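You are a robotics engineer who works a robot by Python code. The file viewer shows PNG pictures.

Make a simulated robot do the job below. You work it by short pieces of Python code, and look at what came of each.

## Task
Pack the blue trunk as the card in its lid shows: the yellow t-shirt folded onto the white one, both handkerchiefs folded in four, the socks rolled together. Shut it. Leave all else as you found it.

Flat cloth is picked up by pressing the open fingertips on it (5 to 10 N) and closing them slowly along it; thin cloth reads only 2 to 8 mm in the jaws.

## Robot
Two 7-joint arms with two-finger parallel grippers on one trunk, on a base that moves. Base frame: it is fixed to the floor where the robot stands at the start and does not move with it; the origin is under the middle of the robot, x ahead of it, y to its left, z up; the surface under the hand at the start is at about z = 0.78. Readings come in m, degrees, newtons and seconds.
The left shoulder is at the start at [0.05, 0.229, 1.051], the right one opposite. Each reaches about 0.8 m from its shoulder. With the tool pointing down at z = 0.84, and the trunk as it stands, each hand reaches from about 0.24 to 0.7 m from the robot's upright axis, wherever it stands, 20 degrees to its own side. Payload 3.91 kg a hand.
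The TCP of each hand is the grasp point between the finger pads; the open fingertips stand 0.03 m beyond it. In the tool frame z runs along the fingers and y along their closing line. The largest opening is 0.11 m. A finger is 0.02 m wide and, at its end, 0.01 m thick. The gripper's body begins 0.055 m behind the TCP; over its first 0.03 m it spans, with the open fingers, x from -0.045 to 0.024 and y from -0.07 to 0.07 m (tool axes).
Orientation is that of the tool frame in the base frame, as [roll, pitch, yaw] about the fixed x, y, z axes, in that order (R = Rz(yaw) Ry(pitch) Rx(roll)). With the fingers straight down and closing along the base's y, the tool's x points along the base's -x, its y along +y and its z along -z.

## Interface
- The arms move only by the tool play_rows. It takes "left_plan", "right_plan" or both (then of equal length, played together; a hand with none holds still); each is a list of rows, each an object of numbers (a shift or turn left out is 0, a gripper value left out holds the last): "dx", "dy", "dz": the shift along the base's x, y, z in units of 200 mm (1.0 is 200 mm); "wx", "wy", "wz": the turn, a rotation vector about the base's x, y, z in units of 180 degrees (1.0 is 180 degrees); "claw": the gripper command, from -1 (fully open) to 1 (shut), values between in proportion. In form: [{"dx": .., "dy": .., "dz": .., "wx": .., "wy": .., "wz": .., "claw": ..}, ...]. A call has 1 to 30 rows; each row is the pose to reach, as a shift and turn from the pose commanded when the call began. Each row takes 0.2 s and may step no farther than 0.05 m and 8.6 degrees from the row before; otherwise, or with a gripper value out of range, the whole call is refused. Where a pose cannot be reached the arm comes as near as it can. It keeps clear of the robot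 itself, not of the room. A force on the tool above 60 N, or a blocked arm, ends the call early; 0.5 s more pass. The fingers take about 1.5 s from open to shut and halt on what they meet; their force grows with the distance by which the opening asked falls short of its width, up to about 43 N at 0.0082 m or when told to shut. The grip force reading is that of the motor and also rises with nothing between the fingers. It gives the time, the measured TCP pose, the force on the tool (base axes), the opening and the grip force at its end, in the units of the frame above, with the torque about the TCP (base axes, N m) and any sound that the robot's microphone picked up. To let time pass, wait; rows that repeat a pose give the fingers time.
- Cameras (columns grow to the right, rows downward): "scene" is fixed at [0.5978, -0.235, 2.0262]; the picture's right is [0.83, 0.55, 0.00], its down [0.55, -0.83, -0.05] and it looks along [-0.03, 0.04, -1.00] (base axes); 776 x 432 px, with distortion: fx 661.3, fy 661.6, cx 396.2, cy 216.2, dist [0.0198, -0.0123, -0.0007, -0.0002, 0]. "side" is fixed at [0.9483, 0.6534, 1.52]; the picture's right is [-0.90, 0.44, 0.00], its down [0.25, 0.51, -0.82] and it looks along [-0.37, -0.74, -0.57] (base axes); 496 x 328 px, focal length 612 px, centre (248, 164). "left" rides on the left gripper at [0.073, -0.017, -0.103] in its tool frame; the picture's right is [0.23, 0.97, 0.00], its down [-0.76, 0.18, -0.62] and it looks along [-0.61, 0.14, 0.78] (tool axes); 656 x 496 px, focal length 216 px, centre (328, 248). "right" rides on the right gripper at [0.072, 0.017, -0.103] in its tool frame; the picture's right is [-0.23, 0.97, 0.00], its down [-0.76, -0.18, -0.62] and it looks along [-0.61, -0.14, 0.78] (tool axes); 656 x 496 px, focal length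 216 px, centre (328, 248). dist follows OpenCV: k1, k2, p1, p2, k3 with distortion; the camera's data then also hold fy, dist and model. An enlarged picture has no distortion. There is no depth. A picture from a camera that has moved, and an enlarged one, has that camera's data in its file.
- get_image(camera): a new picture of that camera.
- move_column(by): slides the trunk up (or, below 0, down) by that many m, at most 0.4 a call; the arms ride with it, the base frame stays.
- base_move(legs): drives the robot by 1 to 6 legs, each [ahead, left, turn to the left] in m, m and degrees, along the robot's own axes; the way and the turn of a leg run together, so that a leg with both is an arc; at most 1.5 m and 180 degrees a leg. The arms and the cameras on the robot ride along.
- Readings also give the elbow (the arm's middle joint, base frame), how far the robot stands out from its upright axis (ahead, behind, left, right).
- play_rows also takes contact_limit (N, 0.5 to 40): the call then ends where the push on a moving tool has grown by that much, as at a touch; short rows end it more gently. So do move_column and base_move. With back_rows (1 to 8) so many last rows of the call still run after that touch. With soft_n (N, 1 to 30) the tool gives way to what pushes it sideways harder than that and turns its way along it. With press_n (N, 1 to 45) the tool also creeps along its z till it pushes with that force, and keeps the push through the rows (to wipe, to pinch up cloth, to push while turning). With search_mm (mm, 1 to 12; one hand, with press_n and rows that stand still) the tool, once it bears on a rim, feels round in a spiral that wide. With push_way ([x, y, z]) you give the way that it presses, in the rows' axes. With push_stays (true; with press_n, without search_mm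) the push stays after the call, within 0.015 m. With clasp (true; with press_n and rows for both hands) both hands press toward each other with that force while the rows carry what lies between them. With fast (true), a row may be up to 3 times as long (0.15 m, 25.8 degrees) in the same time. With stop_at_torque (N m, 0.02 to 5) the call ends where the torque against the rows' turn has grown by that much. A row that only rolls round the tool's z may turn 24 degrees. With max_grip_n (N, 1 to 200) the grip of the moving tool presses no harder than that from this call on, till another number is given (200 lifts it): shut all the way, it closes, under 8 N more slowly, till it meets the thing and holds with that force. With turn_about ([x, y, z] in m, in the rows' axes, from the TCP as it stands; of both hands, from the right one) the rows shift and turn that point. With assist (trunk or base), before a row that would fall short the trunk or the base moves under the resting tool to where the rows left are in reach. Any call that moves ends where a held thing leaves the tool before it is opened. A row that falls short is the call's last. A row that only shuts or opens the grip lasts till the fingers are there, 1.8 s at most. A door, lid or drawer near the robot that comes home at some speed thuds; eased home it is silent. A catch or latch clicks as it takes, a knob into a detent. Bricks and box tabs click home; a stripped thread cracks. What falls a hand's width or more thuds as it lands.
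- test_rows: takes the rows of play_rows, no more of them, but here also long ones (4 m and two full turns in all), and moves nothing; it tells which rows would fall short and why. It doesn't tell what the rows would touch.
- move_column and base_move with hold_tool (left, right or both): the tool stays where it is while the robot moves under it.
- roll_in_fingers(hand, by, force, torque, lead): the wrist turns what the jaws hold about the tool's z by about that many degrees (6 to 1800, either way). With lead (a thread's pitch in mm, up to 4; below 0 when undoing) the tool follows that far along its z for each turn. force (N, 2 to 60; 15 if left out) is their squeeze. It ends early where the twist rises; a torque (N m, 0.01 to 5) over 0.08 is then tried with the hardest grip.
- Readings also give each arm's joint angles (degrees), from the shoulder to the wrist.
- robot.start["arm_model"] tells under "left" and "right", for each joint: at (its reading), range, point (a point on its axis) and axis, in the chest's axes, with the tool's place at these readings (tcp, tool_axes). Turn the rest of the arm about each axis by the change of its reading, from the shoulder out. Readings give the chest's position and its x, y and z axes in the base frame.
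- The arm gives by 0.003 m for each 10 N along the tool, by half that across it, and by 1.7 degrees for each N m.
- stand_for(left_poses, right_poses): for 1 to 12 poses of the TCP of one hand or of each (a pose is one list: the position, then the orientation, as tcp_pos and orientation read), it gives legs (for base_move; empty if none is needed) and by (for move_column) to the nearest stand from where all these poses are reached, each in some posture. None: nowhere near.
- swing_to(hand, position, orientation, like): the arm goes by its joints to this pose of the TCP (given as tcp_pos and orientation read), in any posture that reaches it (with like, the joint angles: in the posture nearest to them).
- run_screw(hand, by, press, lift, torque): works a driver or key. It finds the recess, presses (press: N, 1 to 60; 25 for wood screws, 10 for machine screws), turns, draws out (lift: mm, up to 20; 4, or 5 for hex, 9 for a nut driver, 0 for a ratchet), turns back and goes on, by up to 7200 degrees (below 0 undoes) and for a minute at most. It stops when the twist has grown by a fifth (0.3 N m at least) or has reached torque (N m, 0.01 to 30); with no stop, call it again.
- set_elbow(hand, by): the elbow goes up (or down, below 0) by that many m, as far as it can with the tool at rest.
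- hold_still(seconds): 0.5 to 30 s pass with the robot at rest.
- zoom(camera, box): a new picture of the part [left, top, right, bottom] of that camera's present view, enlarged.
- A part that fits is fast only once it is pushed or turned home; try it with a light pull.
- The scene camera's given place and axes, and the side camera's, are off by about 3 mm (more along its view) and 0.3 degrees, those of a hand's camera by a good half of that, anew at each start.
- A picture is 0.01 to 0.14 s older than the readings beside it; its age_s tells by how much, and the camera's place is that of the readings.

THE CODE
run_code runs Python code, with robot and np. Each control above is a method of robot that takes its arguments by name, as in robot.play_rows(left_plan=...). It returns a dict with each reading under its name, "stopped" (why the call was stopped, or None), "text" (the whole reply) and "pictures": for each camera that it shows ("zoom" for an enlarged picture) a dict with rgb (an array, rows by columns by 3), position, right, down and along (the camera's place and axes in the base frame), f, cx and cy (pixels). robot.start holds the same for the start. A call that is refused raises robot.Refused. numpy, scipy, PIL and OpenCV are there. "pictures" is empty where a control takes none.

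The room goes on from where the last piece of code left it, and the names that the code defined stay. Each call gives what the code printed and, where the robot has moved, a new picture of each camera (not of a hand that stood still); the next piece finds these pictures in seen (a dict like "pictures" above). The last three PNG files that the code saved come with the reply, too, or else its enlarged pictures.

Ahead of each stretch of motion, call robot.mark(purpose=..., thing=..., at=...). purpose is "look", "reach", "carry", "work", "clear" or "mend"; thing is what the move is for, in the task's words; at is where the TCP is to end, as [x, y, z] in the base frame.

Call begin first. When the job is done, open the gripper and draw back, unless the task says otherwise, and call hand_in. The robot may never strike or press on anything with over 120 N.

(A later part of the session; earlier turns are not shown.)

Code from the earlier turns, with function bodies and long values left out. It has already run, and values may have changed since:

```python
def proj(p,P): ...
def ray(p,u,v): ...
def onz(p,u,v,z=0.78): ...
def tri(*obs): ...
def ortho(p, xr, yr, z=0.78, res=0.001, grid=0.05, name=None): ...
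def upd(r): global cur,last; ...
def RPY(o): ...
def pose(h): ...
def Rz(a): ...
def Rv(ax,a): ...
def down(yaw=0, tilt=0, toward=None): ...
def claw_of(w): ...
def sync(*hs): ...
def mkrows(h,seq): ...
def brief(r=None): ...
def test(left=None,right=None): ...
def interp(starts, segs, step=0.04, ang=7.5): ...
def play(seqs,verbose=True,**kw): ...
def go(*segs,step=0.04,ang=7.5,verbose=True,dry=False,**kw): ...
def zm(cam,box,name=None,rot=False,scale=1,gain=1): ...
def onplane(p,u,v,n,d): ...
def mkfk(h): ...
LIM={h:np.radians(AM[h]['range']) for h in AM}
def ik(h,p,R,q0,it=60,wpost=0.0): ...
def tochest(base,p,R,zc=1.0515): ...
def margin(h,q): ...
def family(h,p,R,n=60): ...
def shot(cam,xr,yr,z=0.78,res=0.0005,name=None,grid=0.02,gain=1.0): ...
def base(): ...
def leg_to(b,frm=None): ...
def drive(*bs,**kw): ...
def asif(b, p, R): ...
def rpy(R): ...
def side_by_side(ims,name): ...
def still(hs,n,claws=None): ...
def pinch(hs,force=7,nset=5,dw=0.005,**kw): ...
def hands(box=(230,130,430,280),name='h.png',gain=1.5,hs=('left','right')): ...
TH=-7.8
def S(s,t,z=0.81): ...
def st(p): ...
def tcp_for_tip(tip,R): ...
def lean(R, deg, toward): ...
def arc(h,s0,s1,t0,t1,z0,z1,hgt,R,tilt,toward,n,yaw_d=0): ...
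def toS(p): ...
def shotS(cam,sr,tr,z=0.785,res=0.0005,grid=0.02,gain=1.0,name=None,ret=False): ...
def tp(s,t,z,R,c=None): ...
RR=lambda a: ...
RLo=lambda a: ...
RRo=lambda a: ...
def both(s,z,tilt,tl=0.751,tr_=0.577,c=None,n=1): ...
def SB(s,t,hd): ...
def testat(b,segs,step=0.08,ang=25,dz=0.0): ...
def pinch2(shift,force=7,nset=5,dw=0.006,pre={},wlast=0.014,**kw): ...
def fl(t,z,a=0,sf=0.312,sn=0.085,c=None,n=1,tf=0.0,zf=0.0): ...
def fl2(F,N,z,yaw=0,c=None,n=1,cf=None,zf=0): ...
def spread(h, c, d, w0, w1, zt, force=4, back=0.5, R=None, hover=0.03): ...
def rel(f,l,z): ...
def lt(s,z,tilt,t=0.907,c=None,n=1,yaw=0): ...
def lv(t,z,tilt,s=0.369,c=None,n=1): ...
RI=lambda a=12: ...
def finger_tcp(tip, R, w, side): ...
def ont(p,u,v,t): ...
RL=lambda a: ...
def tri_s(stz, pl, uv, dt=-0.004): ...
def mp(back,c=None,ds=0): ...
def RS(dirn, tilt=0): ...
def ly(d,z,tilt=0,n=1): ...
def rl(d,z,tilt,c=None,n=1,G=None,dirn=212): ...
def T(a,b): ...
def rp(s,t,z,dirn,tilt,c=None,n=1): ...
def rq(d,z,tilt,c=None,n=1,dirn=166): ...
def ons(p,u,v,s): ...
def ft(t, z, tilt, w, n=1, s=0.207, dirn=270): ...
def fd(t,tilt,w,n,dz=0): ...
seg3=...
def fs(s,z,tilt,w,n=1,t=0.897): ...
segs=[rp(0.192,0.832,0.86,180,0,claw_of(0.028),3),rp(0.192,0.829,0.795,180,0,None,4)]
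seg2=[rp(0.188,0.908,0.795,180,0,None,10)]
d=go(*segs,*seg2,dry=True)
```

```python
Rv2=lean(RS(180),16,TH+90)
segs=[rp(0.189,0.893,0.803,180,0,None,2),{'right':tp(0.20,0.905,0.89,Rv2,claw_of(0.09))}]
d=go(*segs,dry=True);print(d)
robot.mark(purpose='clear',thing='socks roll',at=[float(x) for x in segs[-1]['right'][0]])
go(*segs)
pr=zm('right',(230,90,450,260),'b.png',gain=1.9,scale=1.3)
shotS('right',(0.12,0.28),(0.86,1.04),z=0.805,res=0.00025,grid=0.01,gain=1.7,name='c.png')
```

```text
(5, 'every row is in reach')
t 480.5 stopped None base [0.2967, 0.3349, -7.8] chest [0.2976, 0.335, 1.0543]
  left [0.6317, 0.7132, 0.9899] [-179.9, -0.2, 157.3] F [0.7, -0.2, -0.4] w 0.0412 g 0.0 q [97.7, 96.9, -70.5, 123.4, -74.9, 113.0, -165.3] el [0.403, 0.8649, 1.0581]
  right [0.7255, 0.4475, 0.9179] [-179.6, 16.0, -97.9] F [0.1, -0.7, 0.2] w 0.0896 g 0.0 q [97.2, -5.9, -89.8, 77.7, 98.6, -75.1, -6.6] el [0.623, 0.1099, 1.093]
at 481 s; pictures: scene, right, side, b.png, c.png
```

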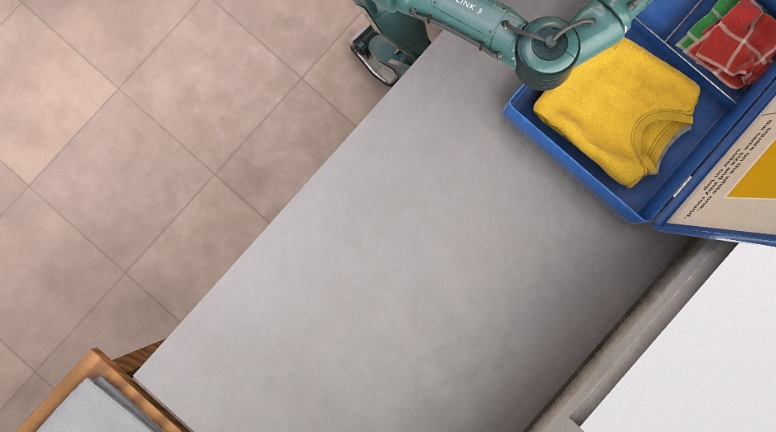

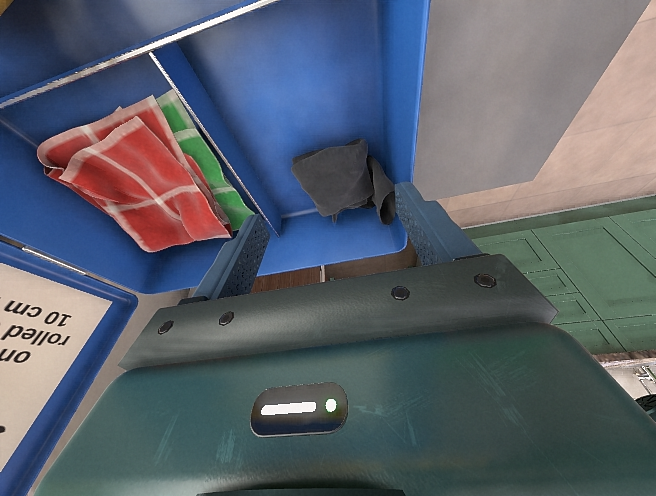

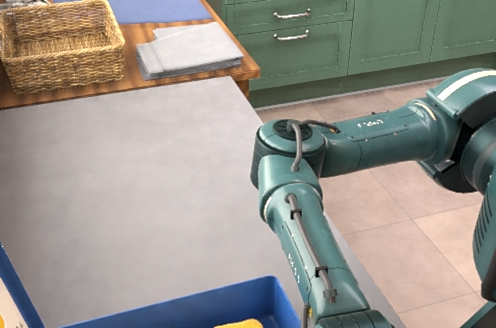

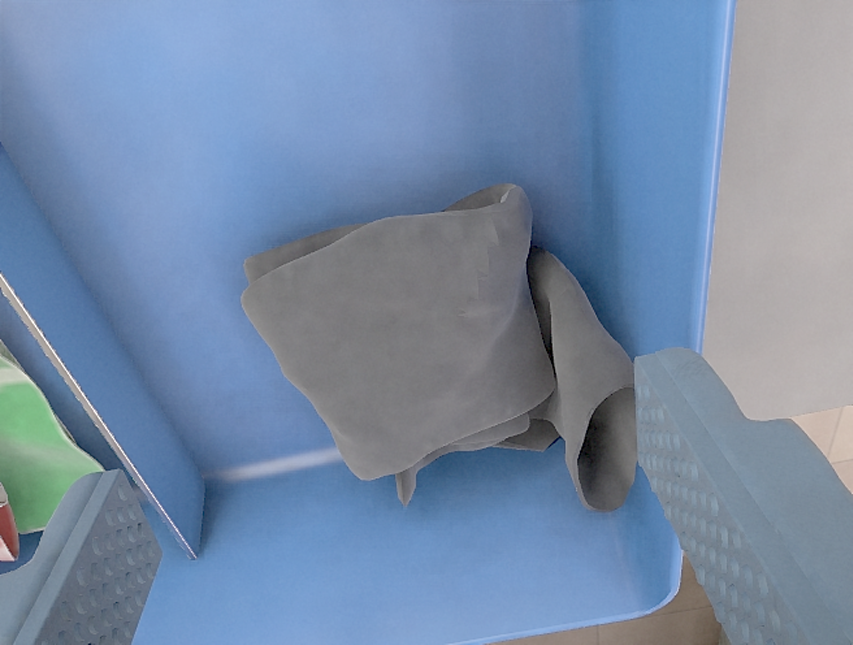

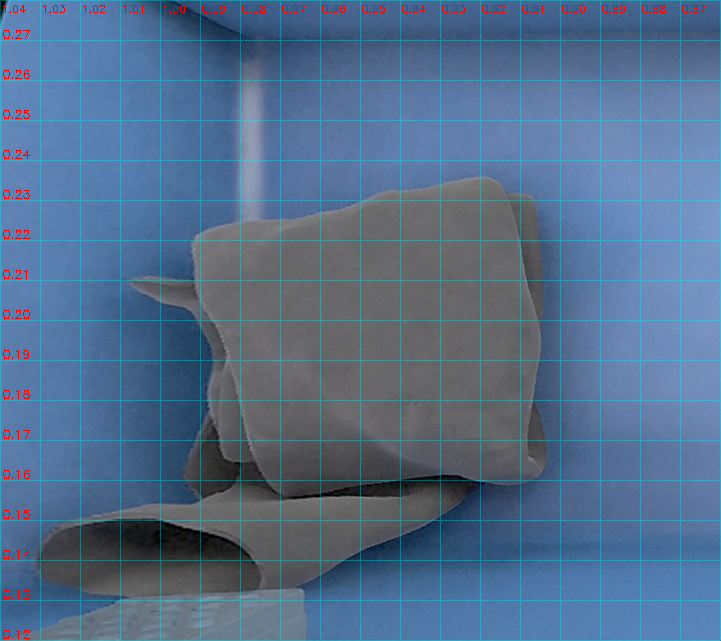

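```python
Rv3=lean(RS(180),10,TH+90)
segs=[{'right':tp(0.257,0.928,0.845,Rv3,claw_of(0.006)),'n':5},{'right':tp(0.257,0.928,0.796,Rv3),'n':3}]
seg2=[{'right':tp(0.205,0.930,0.796,Rv3),'n':8},{'right':tp(0.205,0.930,0.796,Rv3),'n':2}]
seg3=[{'right':tp(0.245,0.926,0.80,Rv3),'n':8},{'right':tp(0.235,0.915,0.87,Rv2),'n':3},{'right':tp(0.20,0.905,0.89,Rv2,claw_of(0.07)),'n':4}]
d=go(*segs,*seg2,*seg3,dry=True);print(d)
if 'every row' in d[1]:
    robot.mark(purpose='work',thing='socks roll, snug it up',at=[float(x) for x in seg2[-1]['right'][0]])
    go(*segs,*seg2)
    zm('right',(230,110,480,300),'a.png',gain=1.9,scale=1.2)
    robot.mark(purpose='clear',thing='socks roll',at=[float(x) for x in seg3[-1]['right'][0]])
    go(*seg3)
    pr=zm('right',(230,90,450,260),'b.png',gain=1.9,scale=1.3)
    shotS('right',(0.12,0.28),(0.86,1.04),z=0.805,res=0.00025,grid=0.01,gain=1.7,name='c.png')
```

```text
(33, 'every row is in reach')
t 484.3 stopped None base [0.2967, 0.3349, -7.8] chest [0.2976, 0.3351, 1.0553]
  left [0.6317, 0.7133, 0.9899] [-179.9, -0.2, 157.3] F [0.5, -0.3, -0.1] w 0.0412 g 0.0 q [97.6, 97.0, -70.7, 123.5, -75.0, 112.8, -165.4] el [0.4021, 0.865, 1.0589]
  right [0.7342, 0.4745, 0.8246] [-179.6, 10.0, -97.8] F [0.4, -0.7, 0.0] w 0.0067 g 0.1 q [88.7, -15.9, -97.2, 64.5, 93.2, -73.3, -10.0] el [0.6189, 0.1639, 1.0459]
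t 487.9 stopped None base [0.2967, 0.3349, -7.8] chest [0.2974, 0.3349, 1.0542]
  left [0.6317, 0.7133, 0.9899] [-179.9, -0.2, 157.3] F [0.7, -0.4, -0.3] w 0.0412 g 0.2 q [97.7, 96.9, -70.5, 123.4, -74.9, 113.0, -165.3] el [0.403, 0.8648, 1.058]
  right [0.7255, 0.4472, 0.918] [-179.2, 16.0, -97.8] F [0.0, -1.2, 0.0] w 0.0697 g 0.0 q [97.3, -5.7, -89.9, 78.0, 98.3, -75.0, -6.4] el [0.623, 0.11, 1.0931]
at 488 s; pictures: scene, right, side, a.png, b.png, c.png
```

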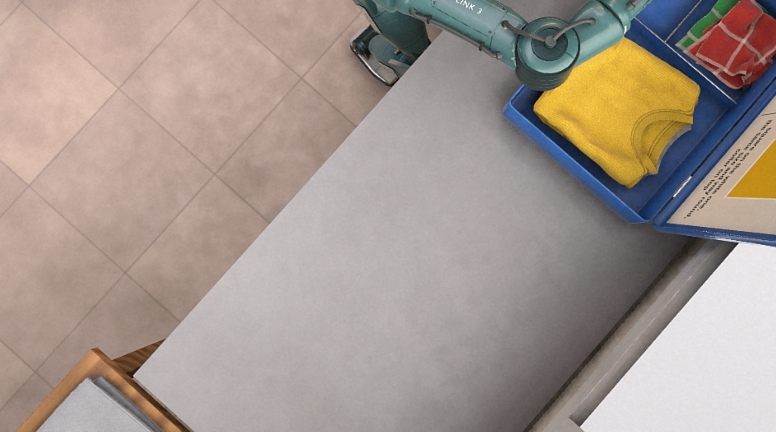

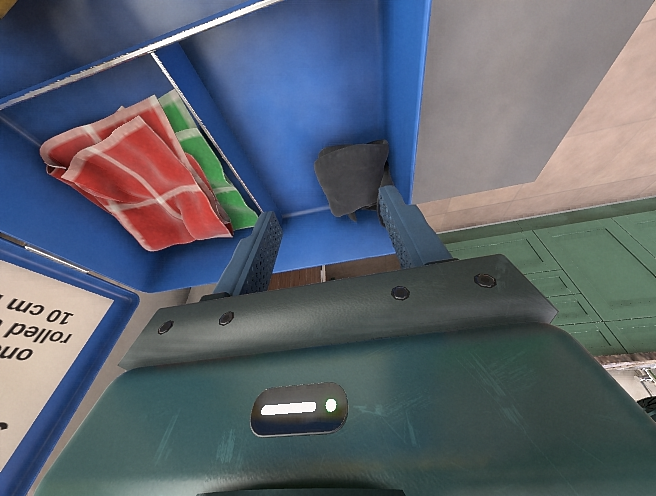

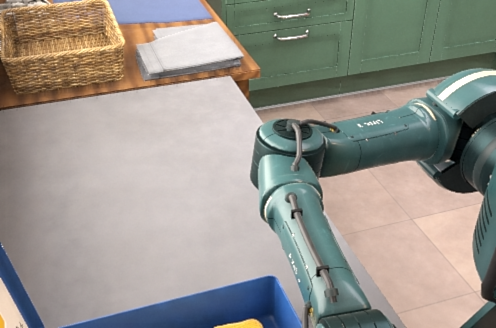

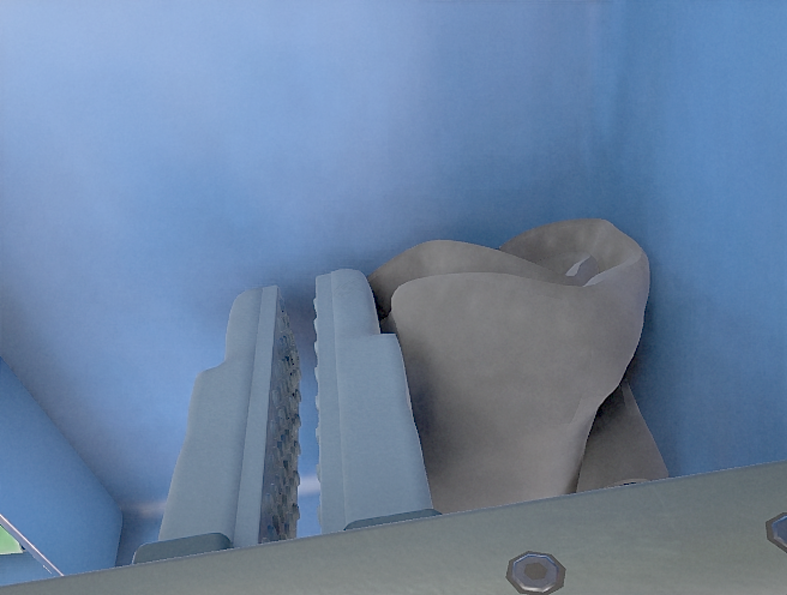

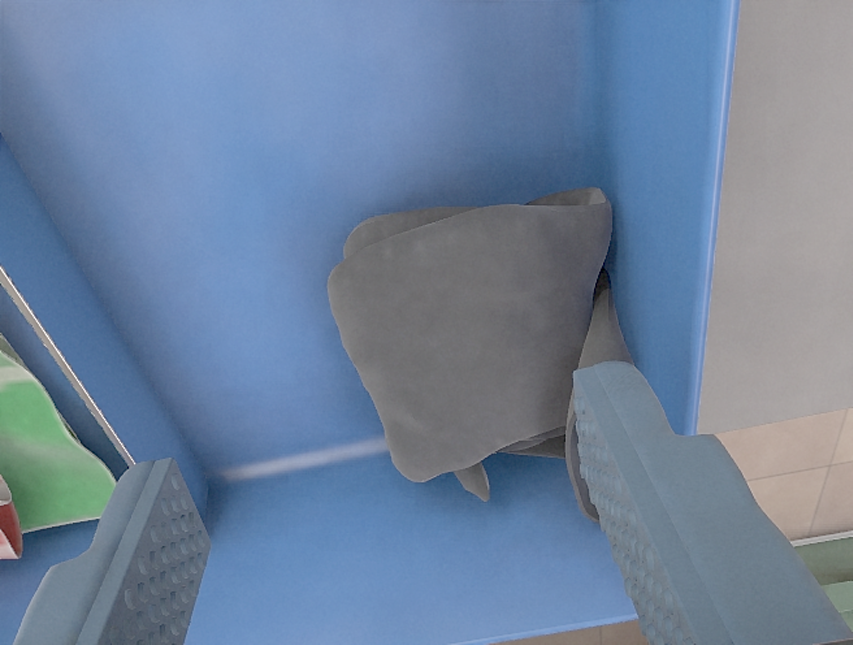

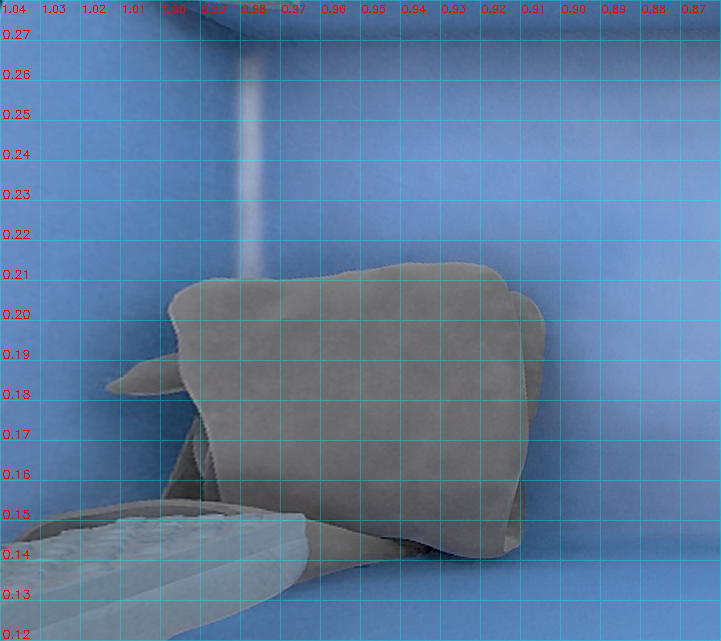

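```python
from PIL import Image
P={}
for c in ('scene','side','right'):
    r=robot.get_image(camera=c)
    P[c]=r['pictures'][c]
    im=Image.fromarray(P[c]['rgb'])
    im=im.resize((im.width*2,im.height*2),Image.LANCZOS)
    im.save(f'now_{c}.png')
print(r['text'][:1500])
```

```text
taken
at 488 s; pictures: now_scene.png, now_side.png, now_right.png
```

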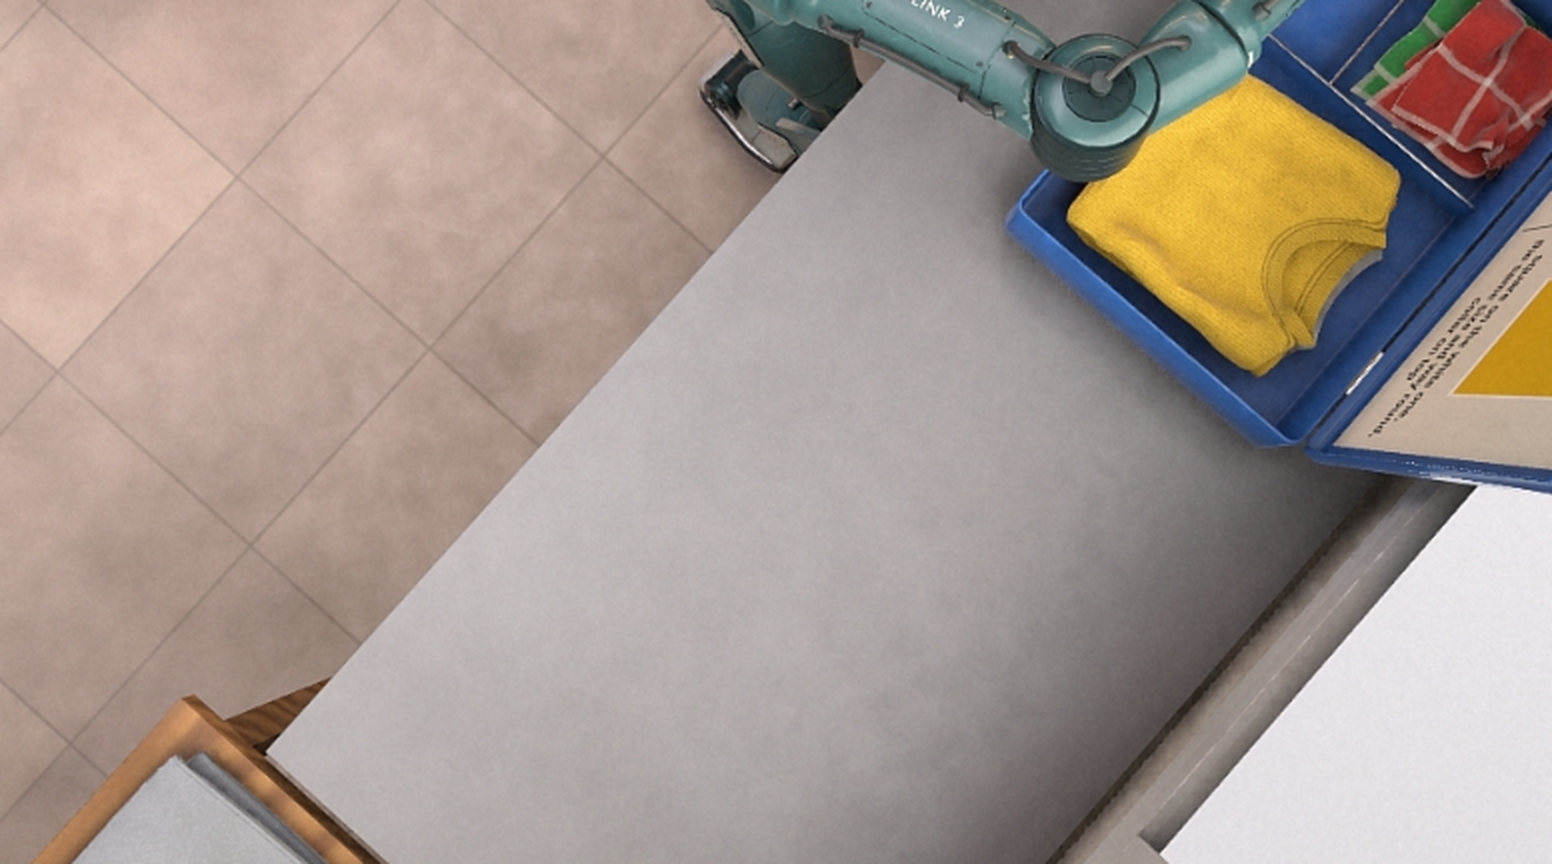

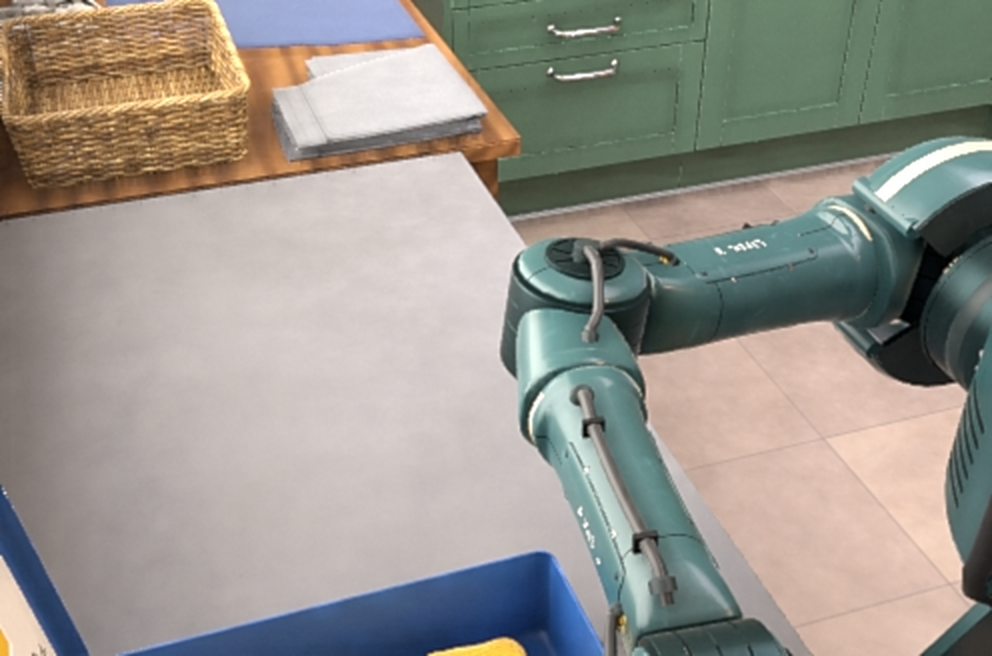

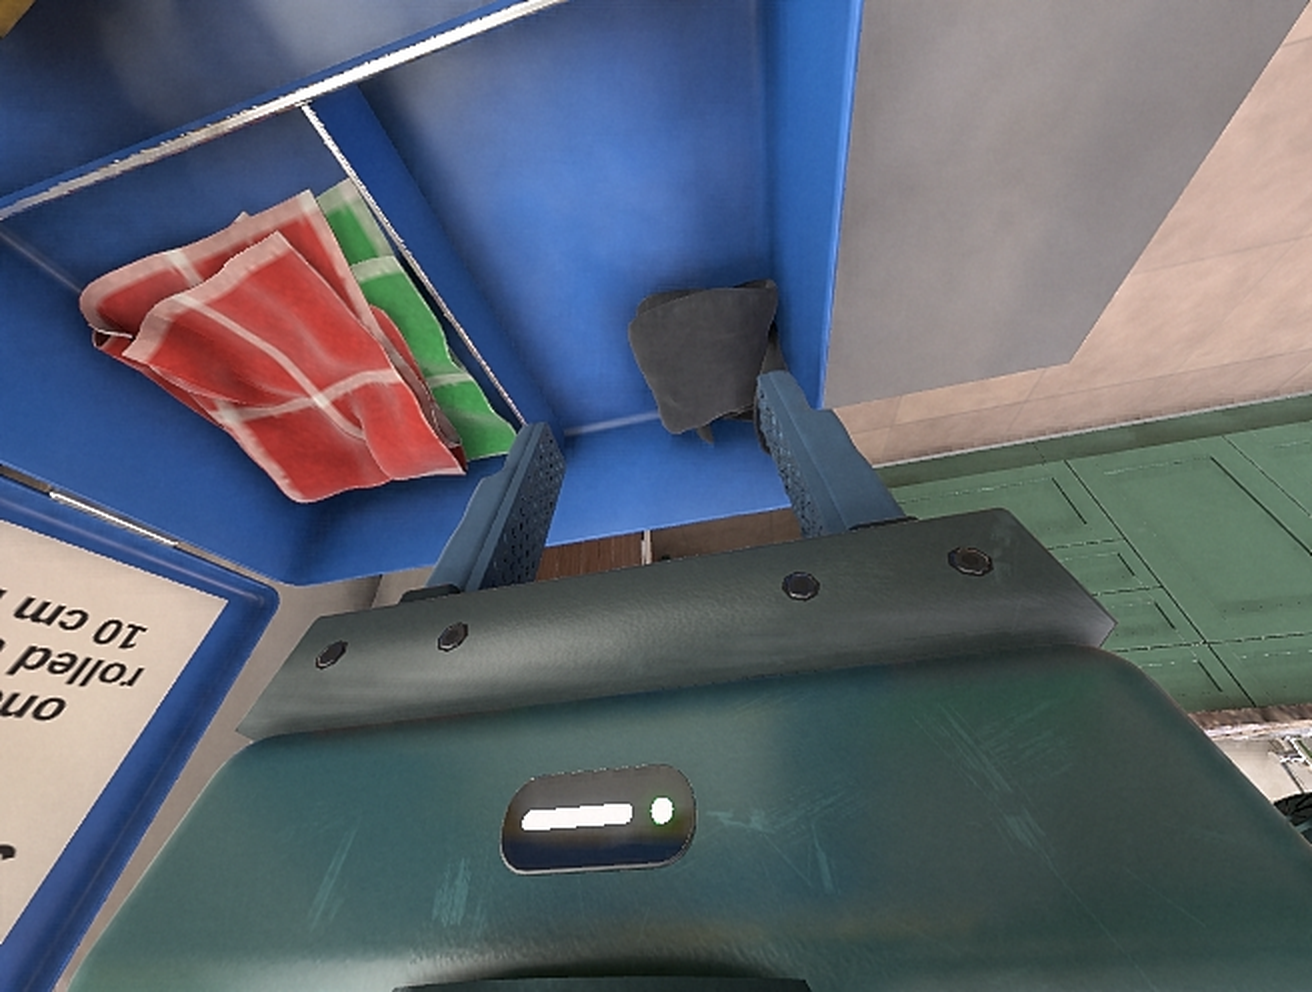

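```python
zm('right',(295,120,415,240),'z1.png',gain=1.8,scale=1.5)
zm('right',(30,70,280,270),'z2.png',gain=1.1,scale=1.5)
p=robot.get_image(camera='left')['pictures']['left']
Image.fromarray(p['rgb']).resize((1312,992),Image.LANCZOS).save('z3.png')
```

```text
at 488 s; pictures: z1.png, z2.png, z3.png
```

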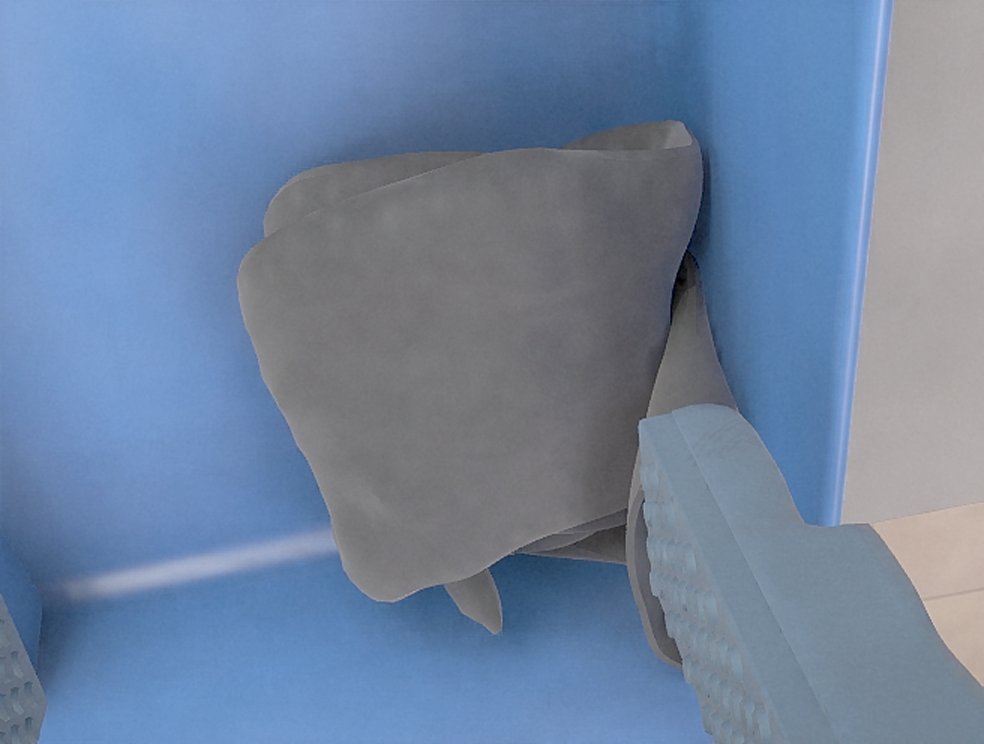

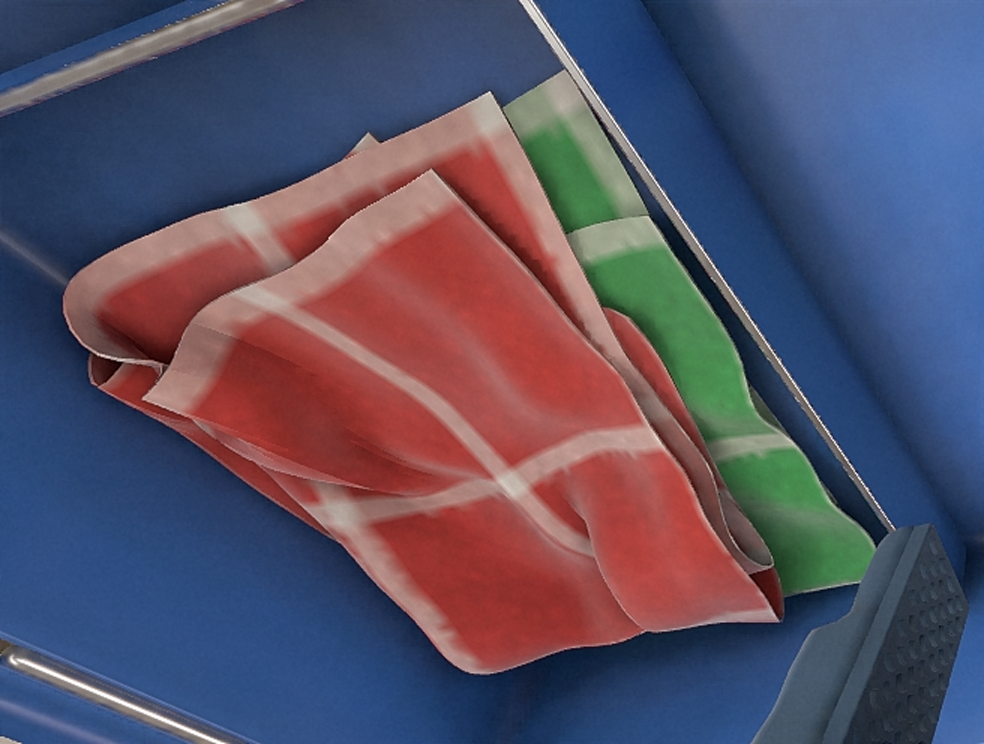

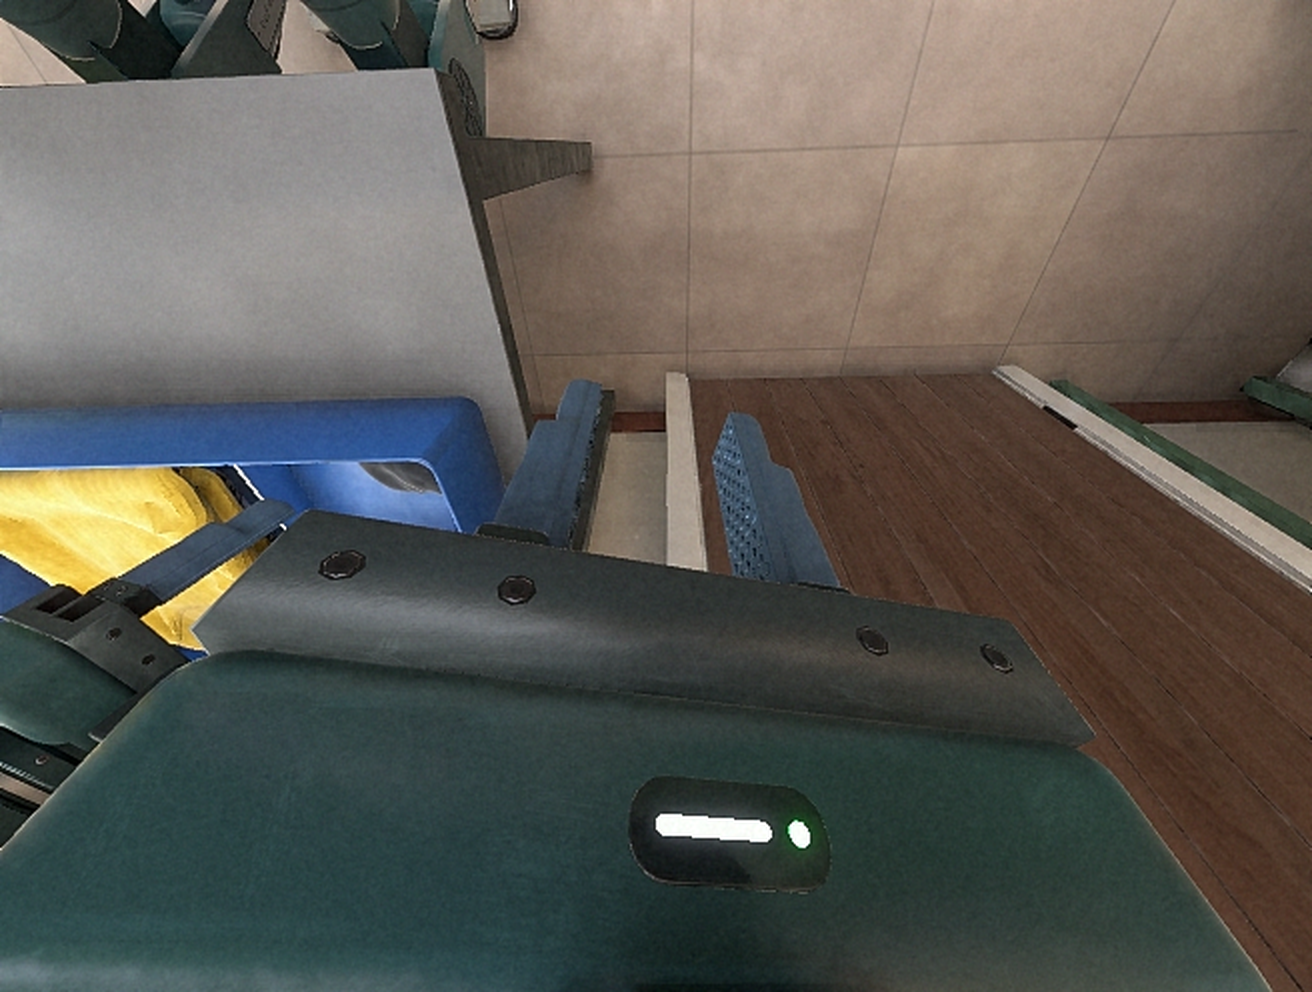

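```python
sync()
pA=zm('right',(295,120,415,240),'zA.png',gain=1.8,scale=1.5)
print(pA['rgb'].shape, toS(pA)['position'])
R1=lean(RS(180),10,TH+90)
seg={'right':tp(0.235,0.875,0.93,R1,claw_of(0.07))}
print(go(seg,dry=True))
robot.mark(purpose='clear',thing='socks',at=list(map(float,seg['right'][0])))
r=go(seg)
p0=robot.get_image(camera='right')['pictures']['right']
uv=proj(p0,[S(0.18,0.95,0.81)])[0];print(uv)
pB=zm('right',(uv[0]-55,uv[1]-55,uv[0]+55,uv[1]+55),'zB.png',gain=1.8,scale=1.5)
print(toS(pB)['position'])
```

```text
(496, 656, 3) [0.1815 0.7969 0.9967]
(2, 'every row is in reach')
t 488.7 stopped None base [0.2967, 0.3349, -7.8] chest [0.2974, 0.335, 1.0542]
  left [0.6317, 0.7133, 0.9899] [-179.9, -0.2, 157.3] F [0.5, -0.4, -0.3] w 0.0412 g 0.0 q [97.7, 96.9, -70.5, 123.4, -74.9, 113.0, -165.3] el [0.403, 0.8648, 1.058]
  right [0.7556, 0.4168, 0.9601] [179.7, 10.3, -97.9] F [0.0, -0.9, 0.2] w 0.0697 g 0.0 q [101.3, -6.6, -87.3, 68.1, 102.8, -85.5, -14.7] el [0.62, 0.1151, 1.1151]
[377.2557 188.7618]
[0.2175 0.7792 1.0482]
at 489 s; pictures: scene, right, side, zA.png, zB.png
```

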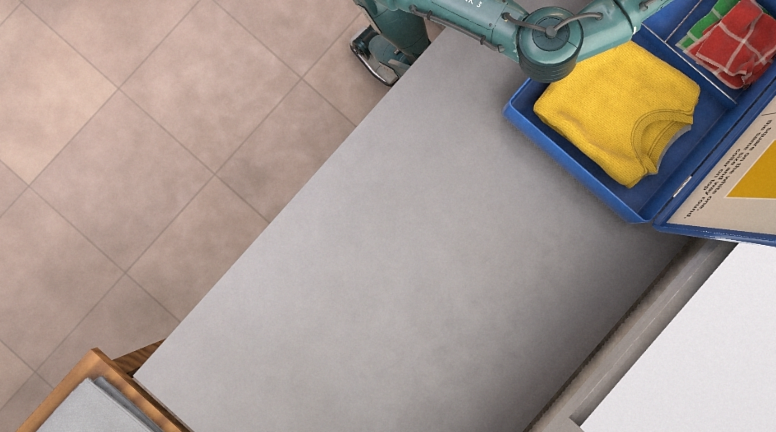

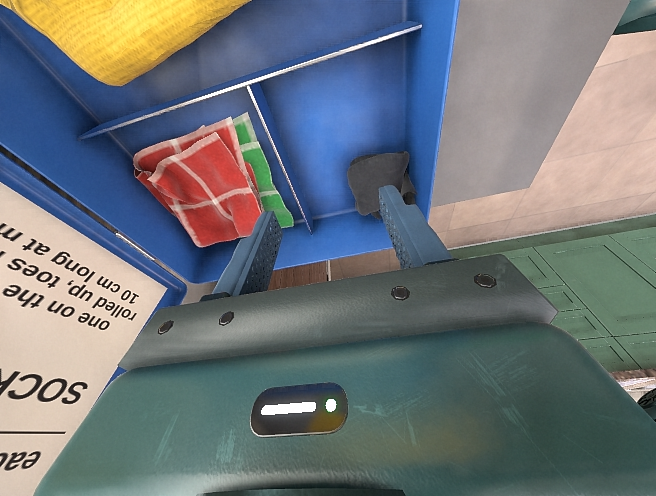

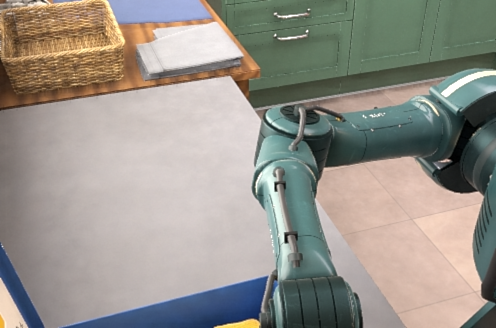

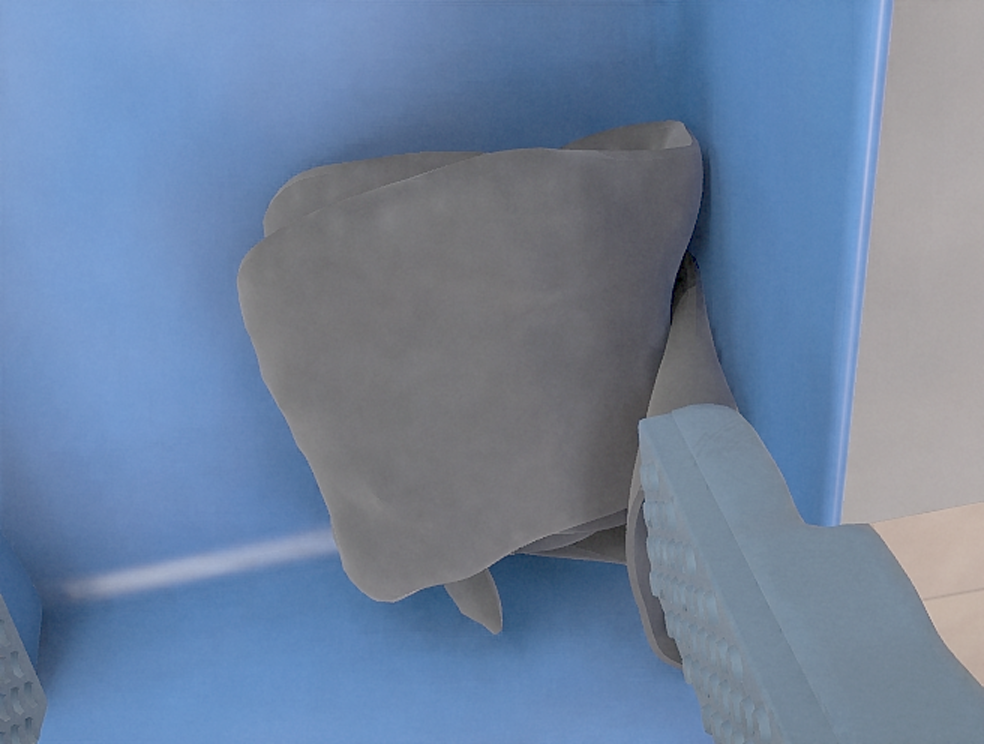

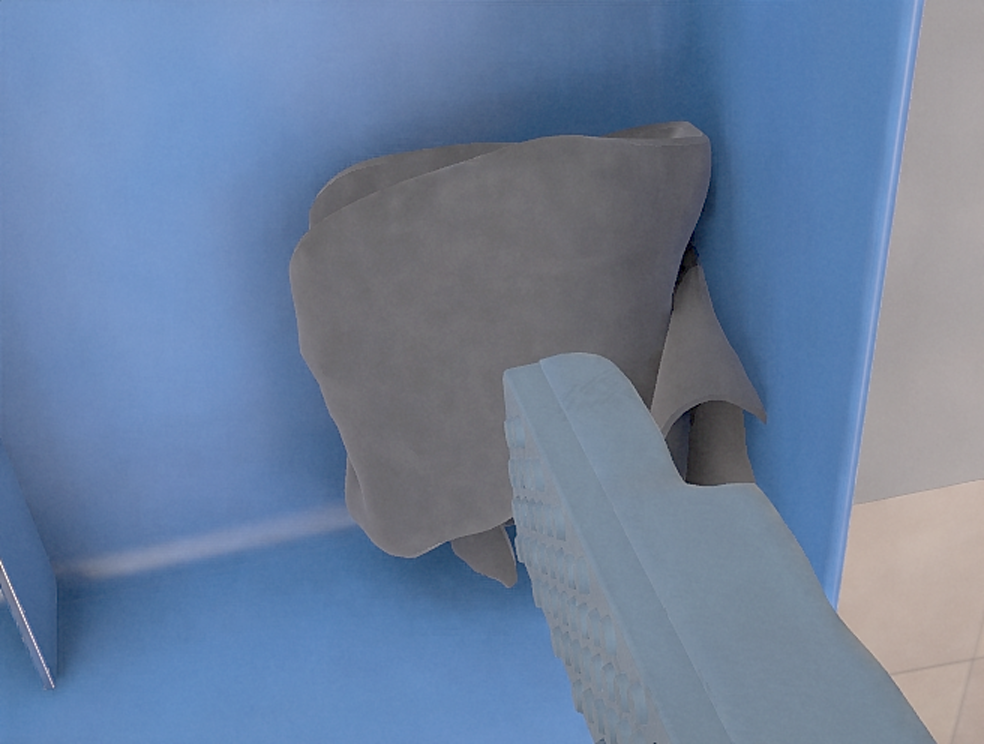

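```python
def T2(a,b,sc=1.5):
    X,e=tri((toS(pA),a[0]/sc,a[1]/sc),(toS(pB),b[0]/sc,b[1]/sc));return X,e
pts={'heel corner':((683,122),(688,122)),'heel2':((698,140),(708,138)),'toe tip':((500,633),(512,587)),'far top -v':((240,270),(291,265)),'far top +v':((385,600),(408,557)),'cross':((565,149),(605,137)),'notch':((263,238),(308,232)),'cuffroot':((693,255),(692,247))}
XX={}
for k,(a,b) in pts.items():
    X,e=T2(a,b);XX[k]=X;print(k,X.round(3),np.round(e,4))
print('cuff tip on wall',ons(pB,765/1.5,420/1.5,0.146).round(3))
for k,uv in {'low far':(275,190),'low far2':(300,172)}.items():
    for z in(0.79,0.80): print(k,z,np.round(st(onz(pA,uv[0]/1.5,uv[1]/1.5,z)),3))
for s in(0.148,0.155,0.16): print('cuff end',ons(pA,680/1.5,665/1.5,s).round(3))
for t in(0.985,0.993): print('cuff end t',ont(pA,680/1.5,665/1.5,t).round(3))
```

```text
heel corner [0.142 0.916 0.796] [0.0002 0.0002]
heel2 [0.141 0.914 0.805] [0.0006 0.0006]
toe tip [0.182 0.986 0.829] [0.0002 0.0002]
far top -v [0.214 0.924 0.796] [0.0013 0.0013]
far top +v [0.202 0.976 0.825] [0.0004 0.0004]
cross [0.162 0.901 0.822] [0.0005 0.0005]
notch [0.21  0.922 0.79 ] [0.0007 0.0007]
cuffroot [0.139 0.942 0.793] [0.0007 0.0007]
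cuff tip on wall [0.146 0.935 0.858]
low far 0.79 [0.206 0.914]
low far 0.8 [0.205 0.908]
low far2 0.79 [0.201 0.912]
low far2 0.8 [0.2   0.907]
cuff end [0.148 1.015 0.821]
cuff end [0.155 0.97  0.857]
cuff end [0.16  0.937 0.884]
cuff end t [0.153 0.985 0.845]
cuff end t [0.151 0.993 0.839]
at 489 s; pictures: none, as the robot has not moved
```

```python
shotS('scene',(0.27,0.50),(0.79,1.02),z=0.80,res=0.0003,grid=0.02,name='a.png')
pC=zm('right',(115,95,315,265),'b.png',gain=1.1,scale=1.6)
shotS('scene',(0.12,0.50),(0.50,0.84),z=0.82,res=0.0005,grid=0.02,name='c.png')
```

```text
at 489 s; pictures: a.png, b.png, c.png
```

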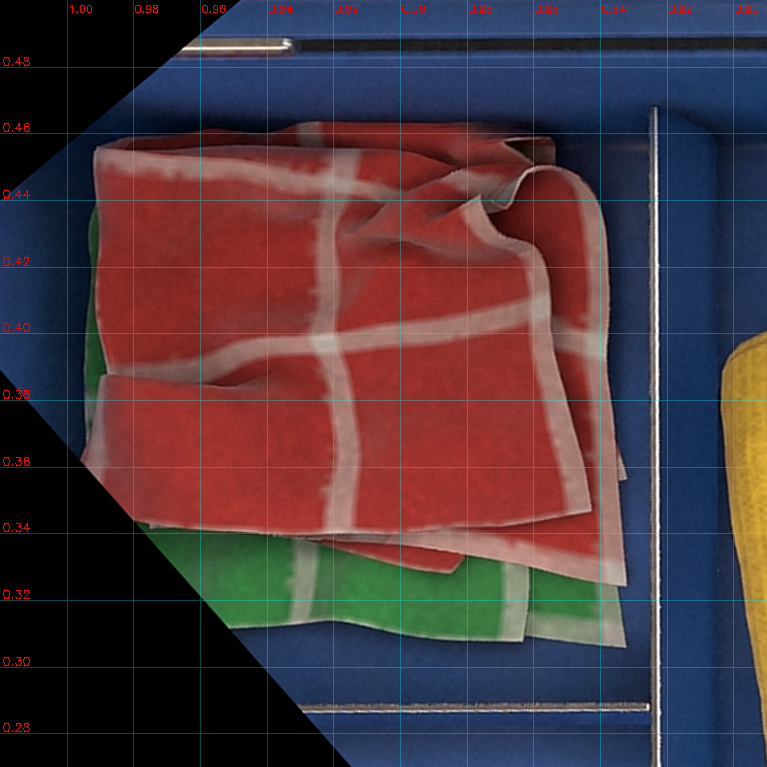

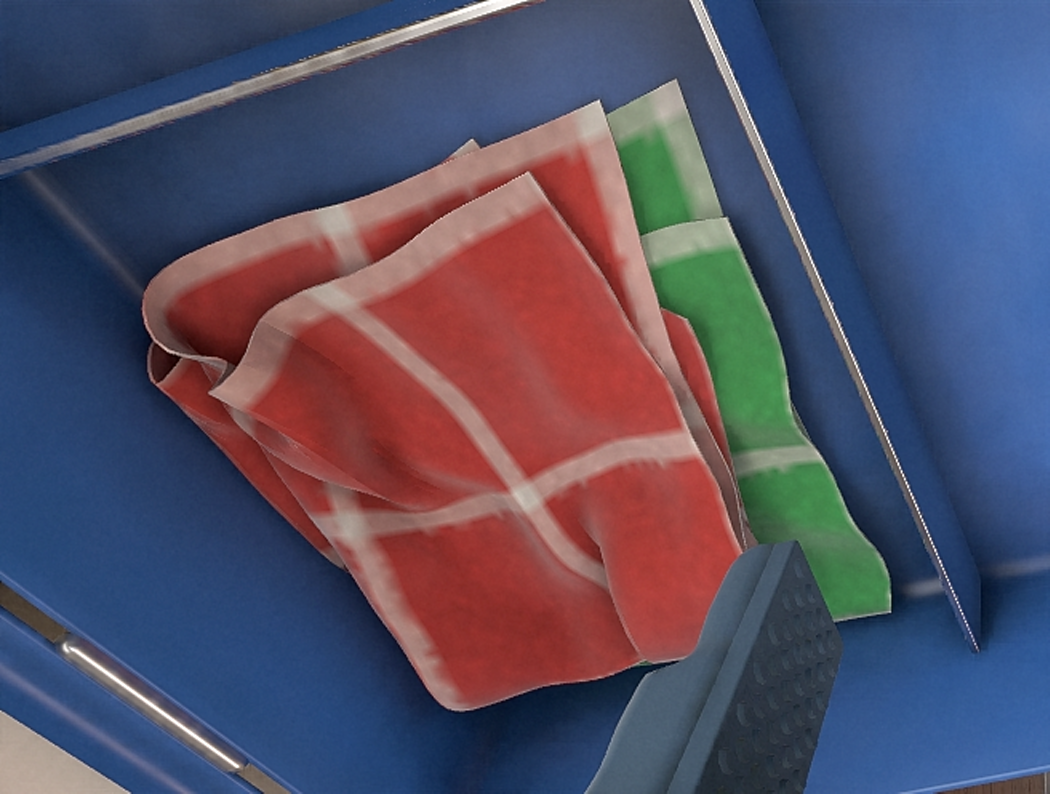

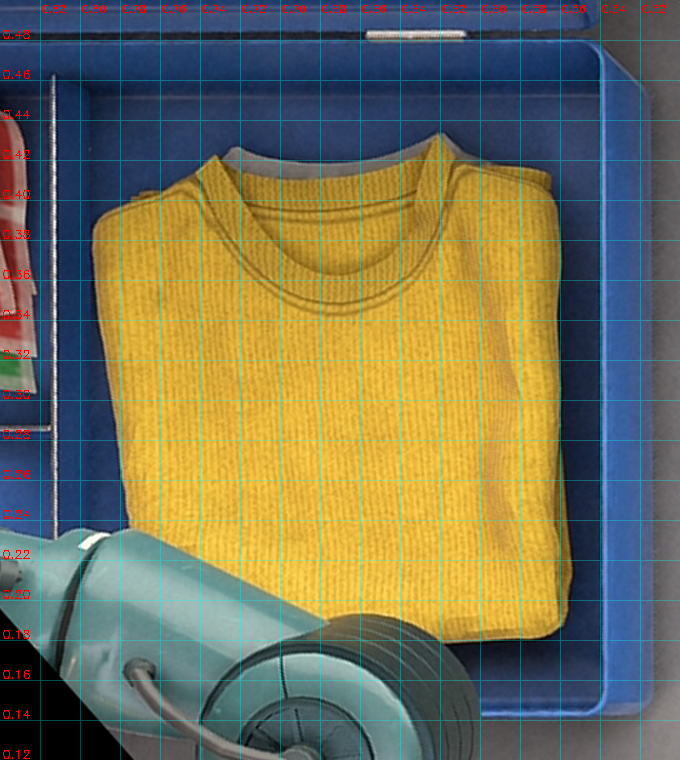

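```python
print(r['text'])
print(np.degrees(LIM['right']).round(0))
print(r.keys())
```

```text
clock: 488.7
left_tcp_pos: [0.6317, 0.7133, 0.9899]
left_orientation: [-179.9, -0.2, 157.3]
left_wrist_force: [0.5, -0.4, -0.3]
left_ft_torque: [0.06, 0.04, -0.01]
left_grip_width: 0.0412
left_grasp_force: 0.0
left_joint angles: [97.7, 96.9, -70.5, 123.4, -74.9, 113.0, -165.3]
left_elbow: [0.403, 0.8648, 1.058]
right_tcp_pos: [0.7556, 0.4168, 0.9601]
right_orientation: [179.7, 10.3, -97.9]
right_wrist_force: [0.0, -0.9, 0.2]
right_ft_torque: [0.11, -0.01, -0.01]
right_grip_width: 0.0697
right_grasp_force: 0.0
right_joint angles: [101.3, -6.6, -87.3, 68.1, 102.8, -85.5, -14.7]
right_elbow: [0.62, 0.1151, 1.1151]
right joints allow a turn about the tool's z of: [190.0, -150.0]
trunk travel left (down, up): [-0.274, 0.229]
robot x, y, heading: [0.2967, 0.3349, -7.8]
stands out: [0.5, 0.3, 0.6, 0.3]
chest position: [0.2974, 0.335, 1.0542]
chest axes: [[0.9904, -0.1385, 0.0], [0.1385, 0.9904, -0.0001], [0.0, 0.0001, 1.0]]
stops so far: 1
[[ -66.  170.]
 [ -23.  147.]
 [-147.  147.]
 [   2.  144.]
 [-164.  164.]
 [-115.  115.]
 [-172.  172.]]
dict_keys(['stopped', 'text', 'clock', 'left_tcp_pos', 'left_orientation', 'left_wrist_force', 'left_ft_torque', 'left_grip_width', 'left_grasp_force', 'left_joint angles', 'left_elbow', 'right_tcp_pos', 'right_orientation', 'right_wrist_force', 'right_ft_torque', 'right_grip_width', 'right_grasp_force', 'right_joint angles', 'right_elbow', "right joints allow a turn about the tool's z of", 'trunk travel left (down, up)', 'robot x, y, heading', 'stands out', 'chest position', 'chest axes', 'stops so far', 'pictures'])
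at 489 s; pictures: none, as the robot has not moved
```

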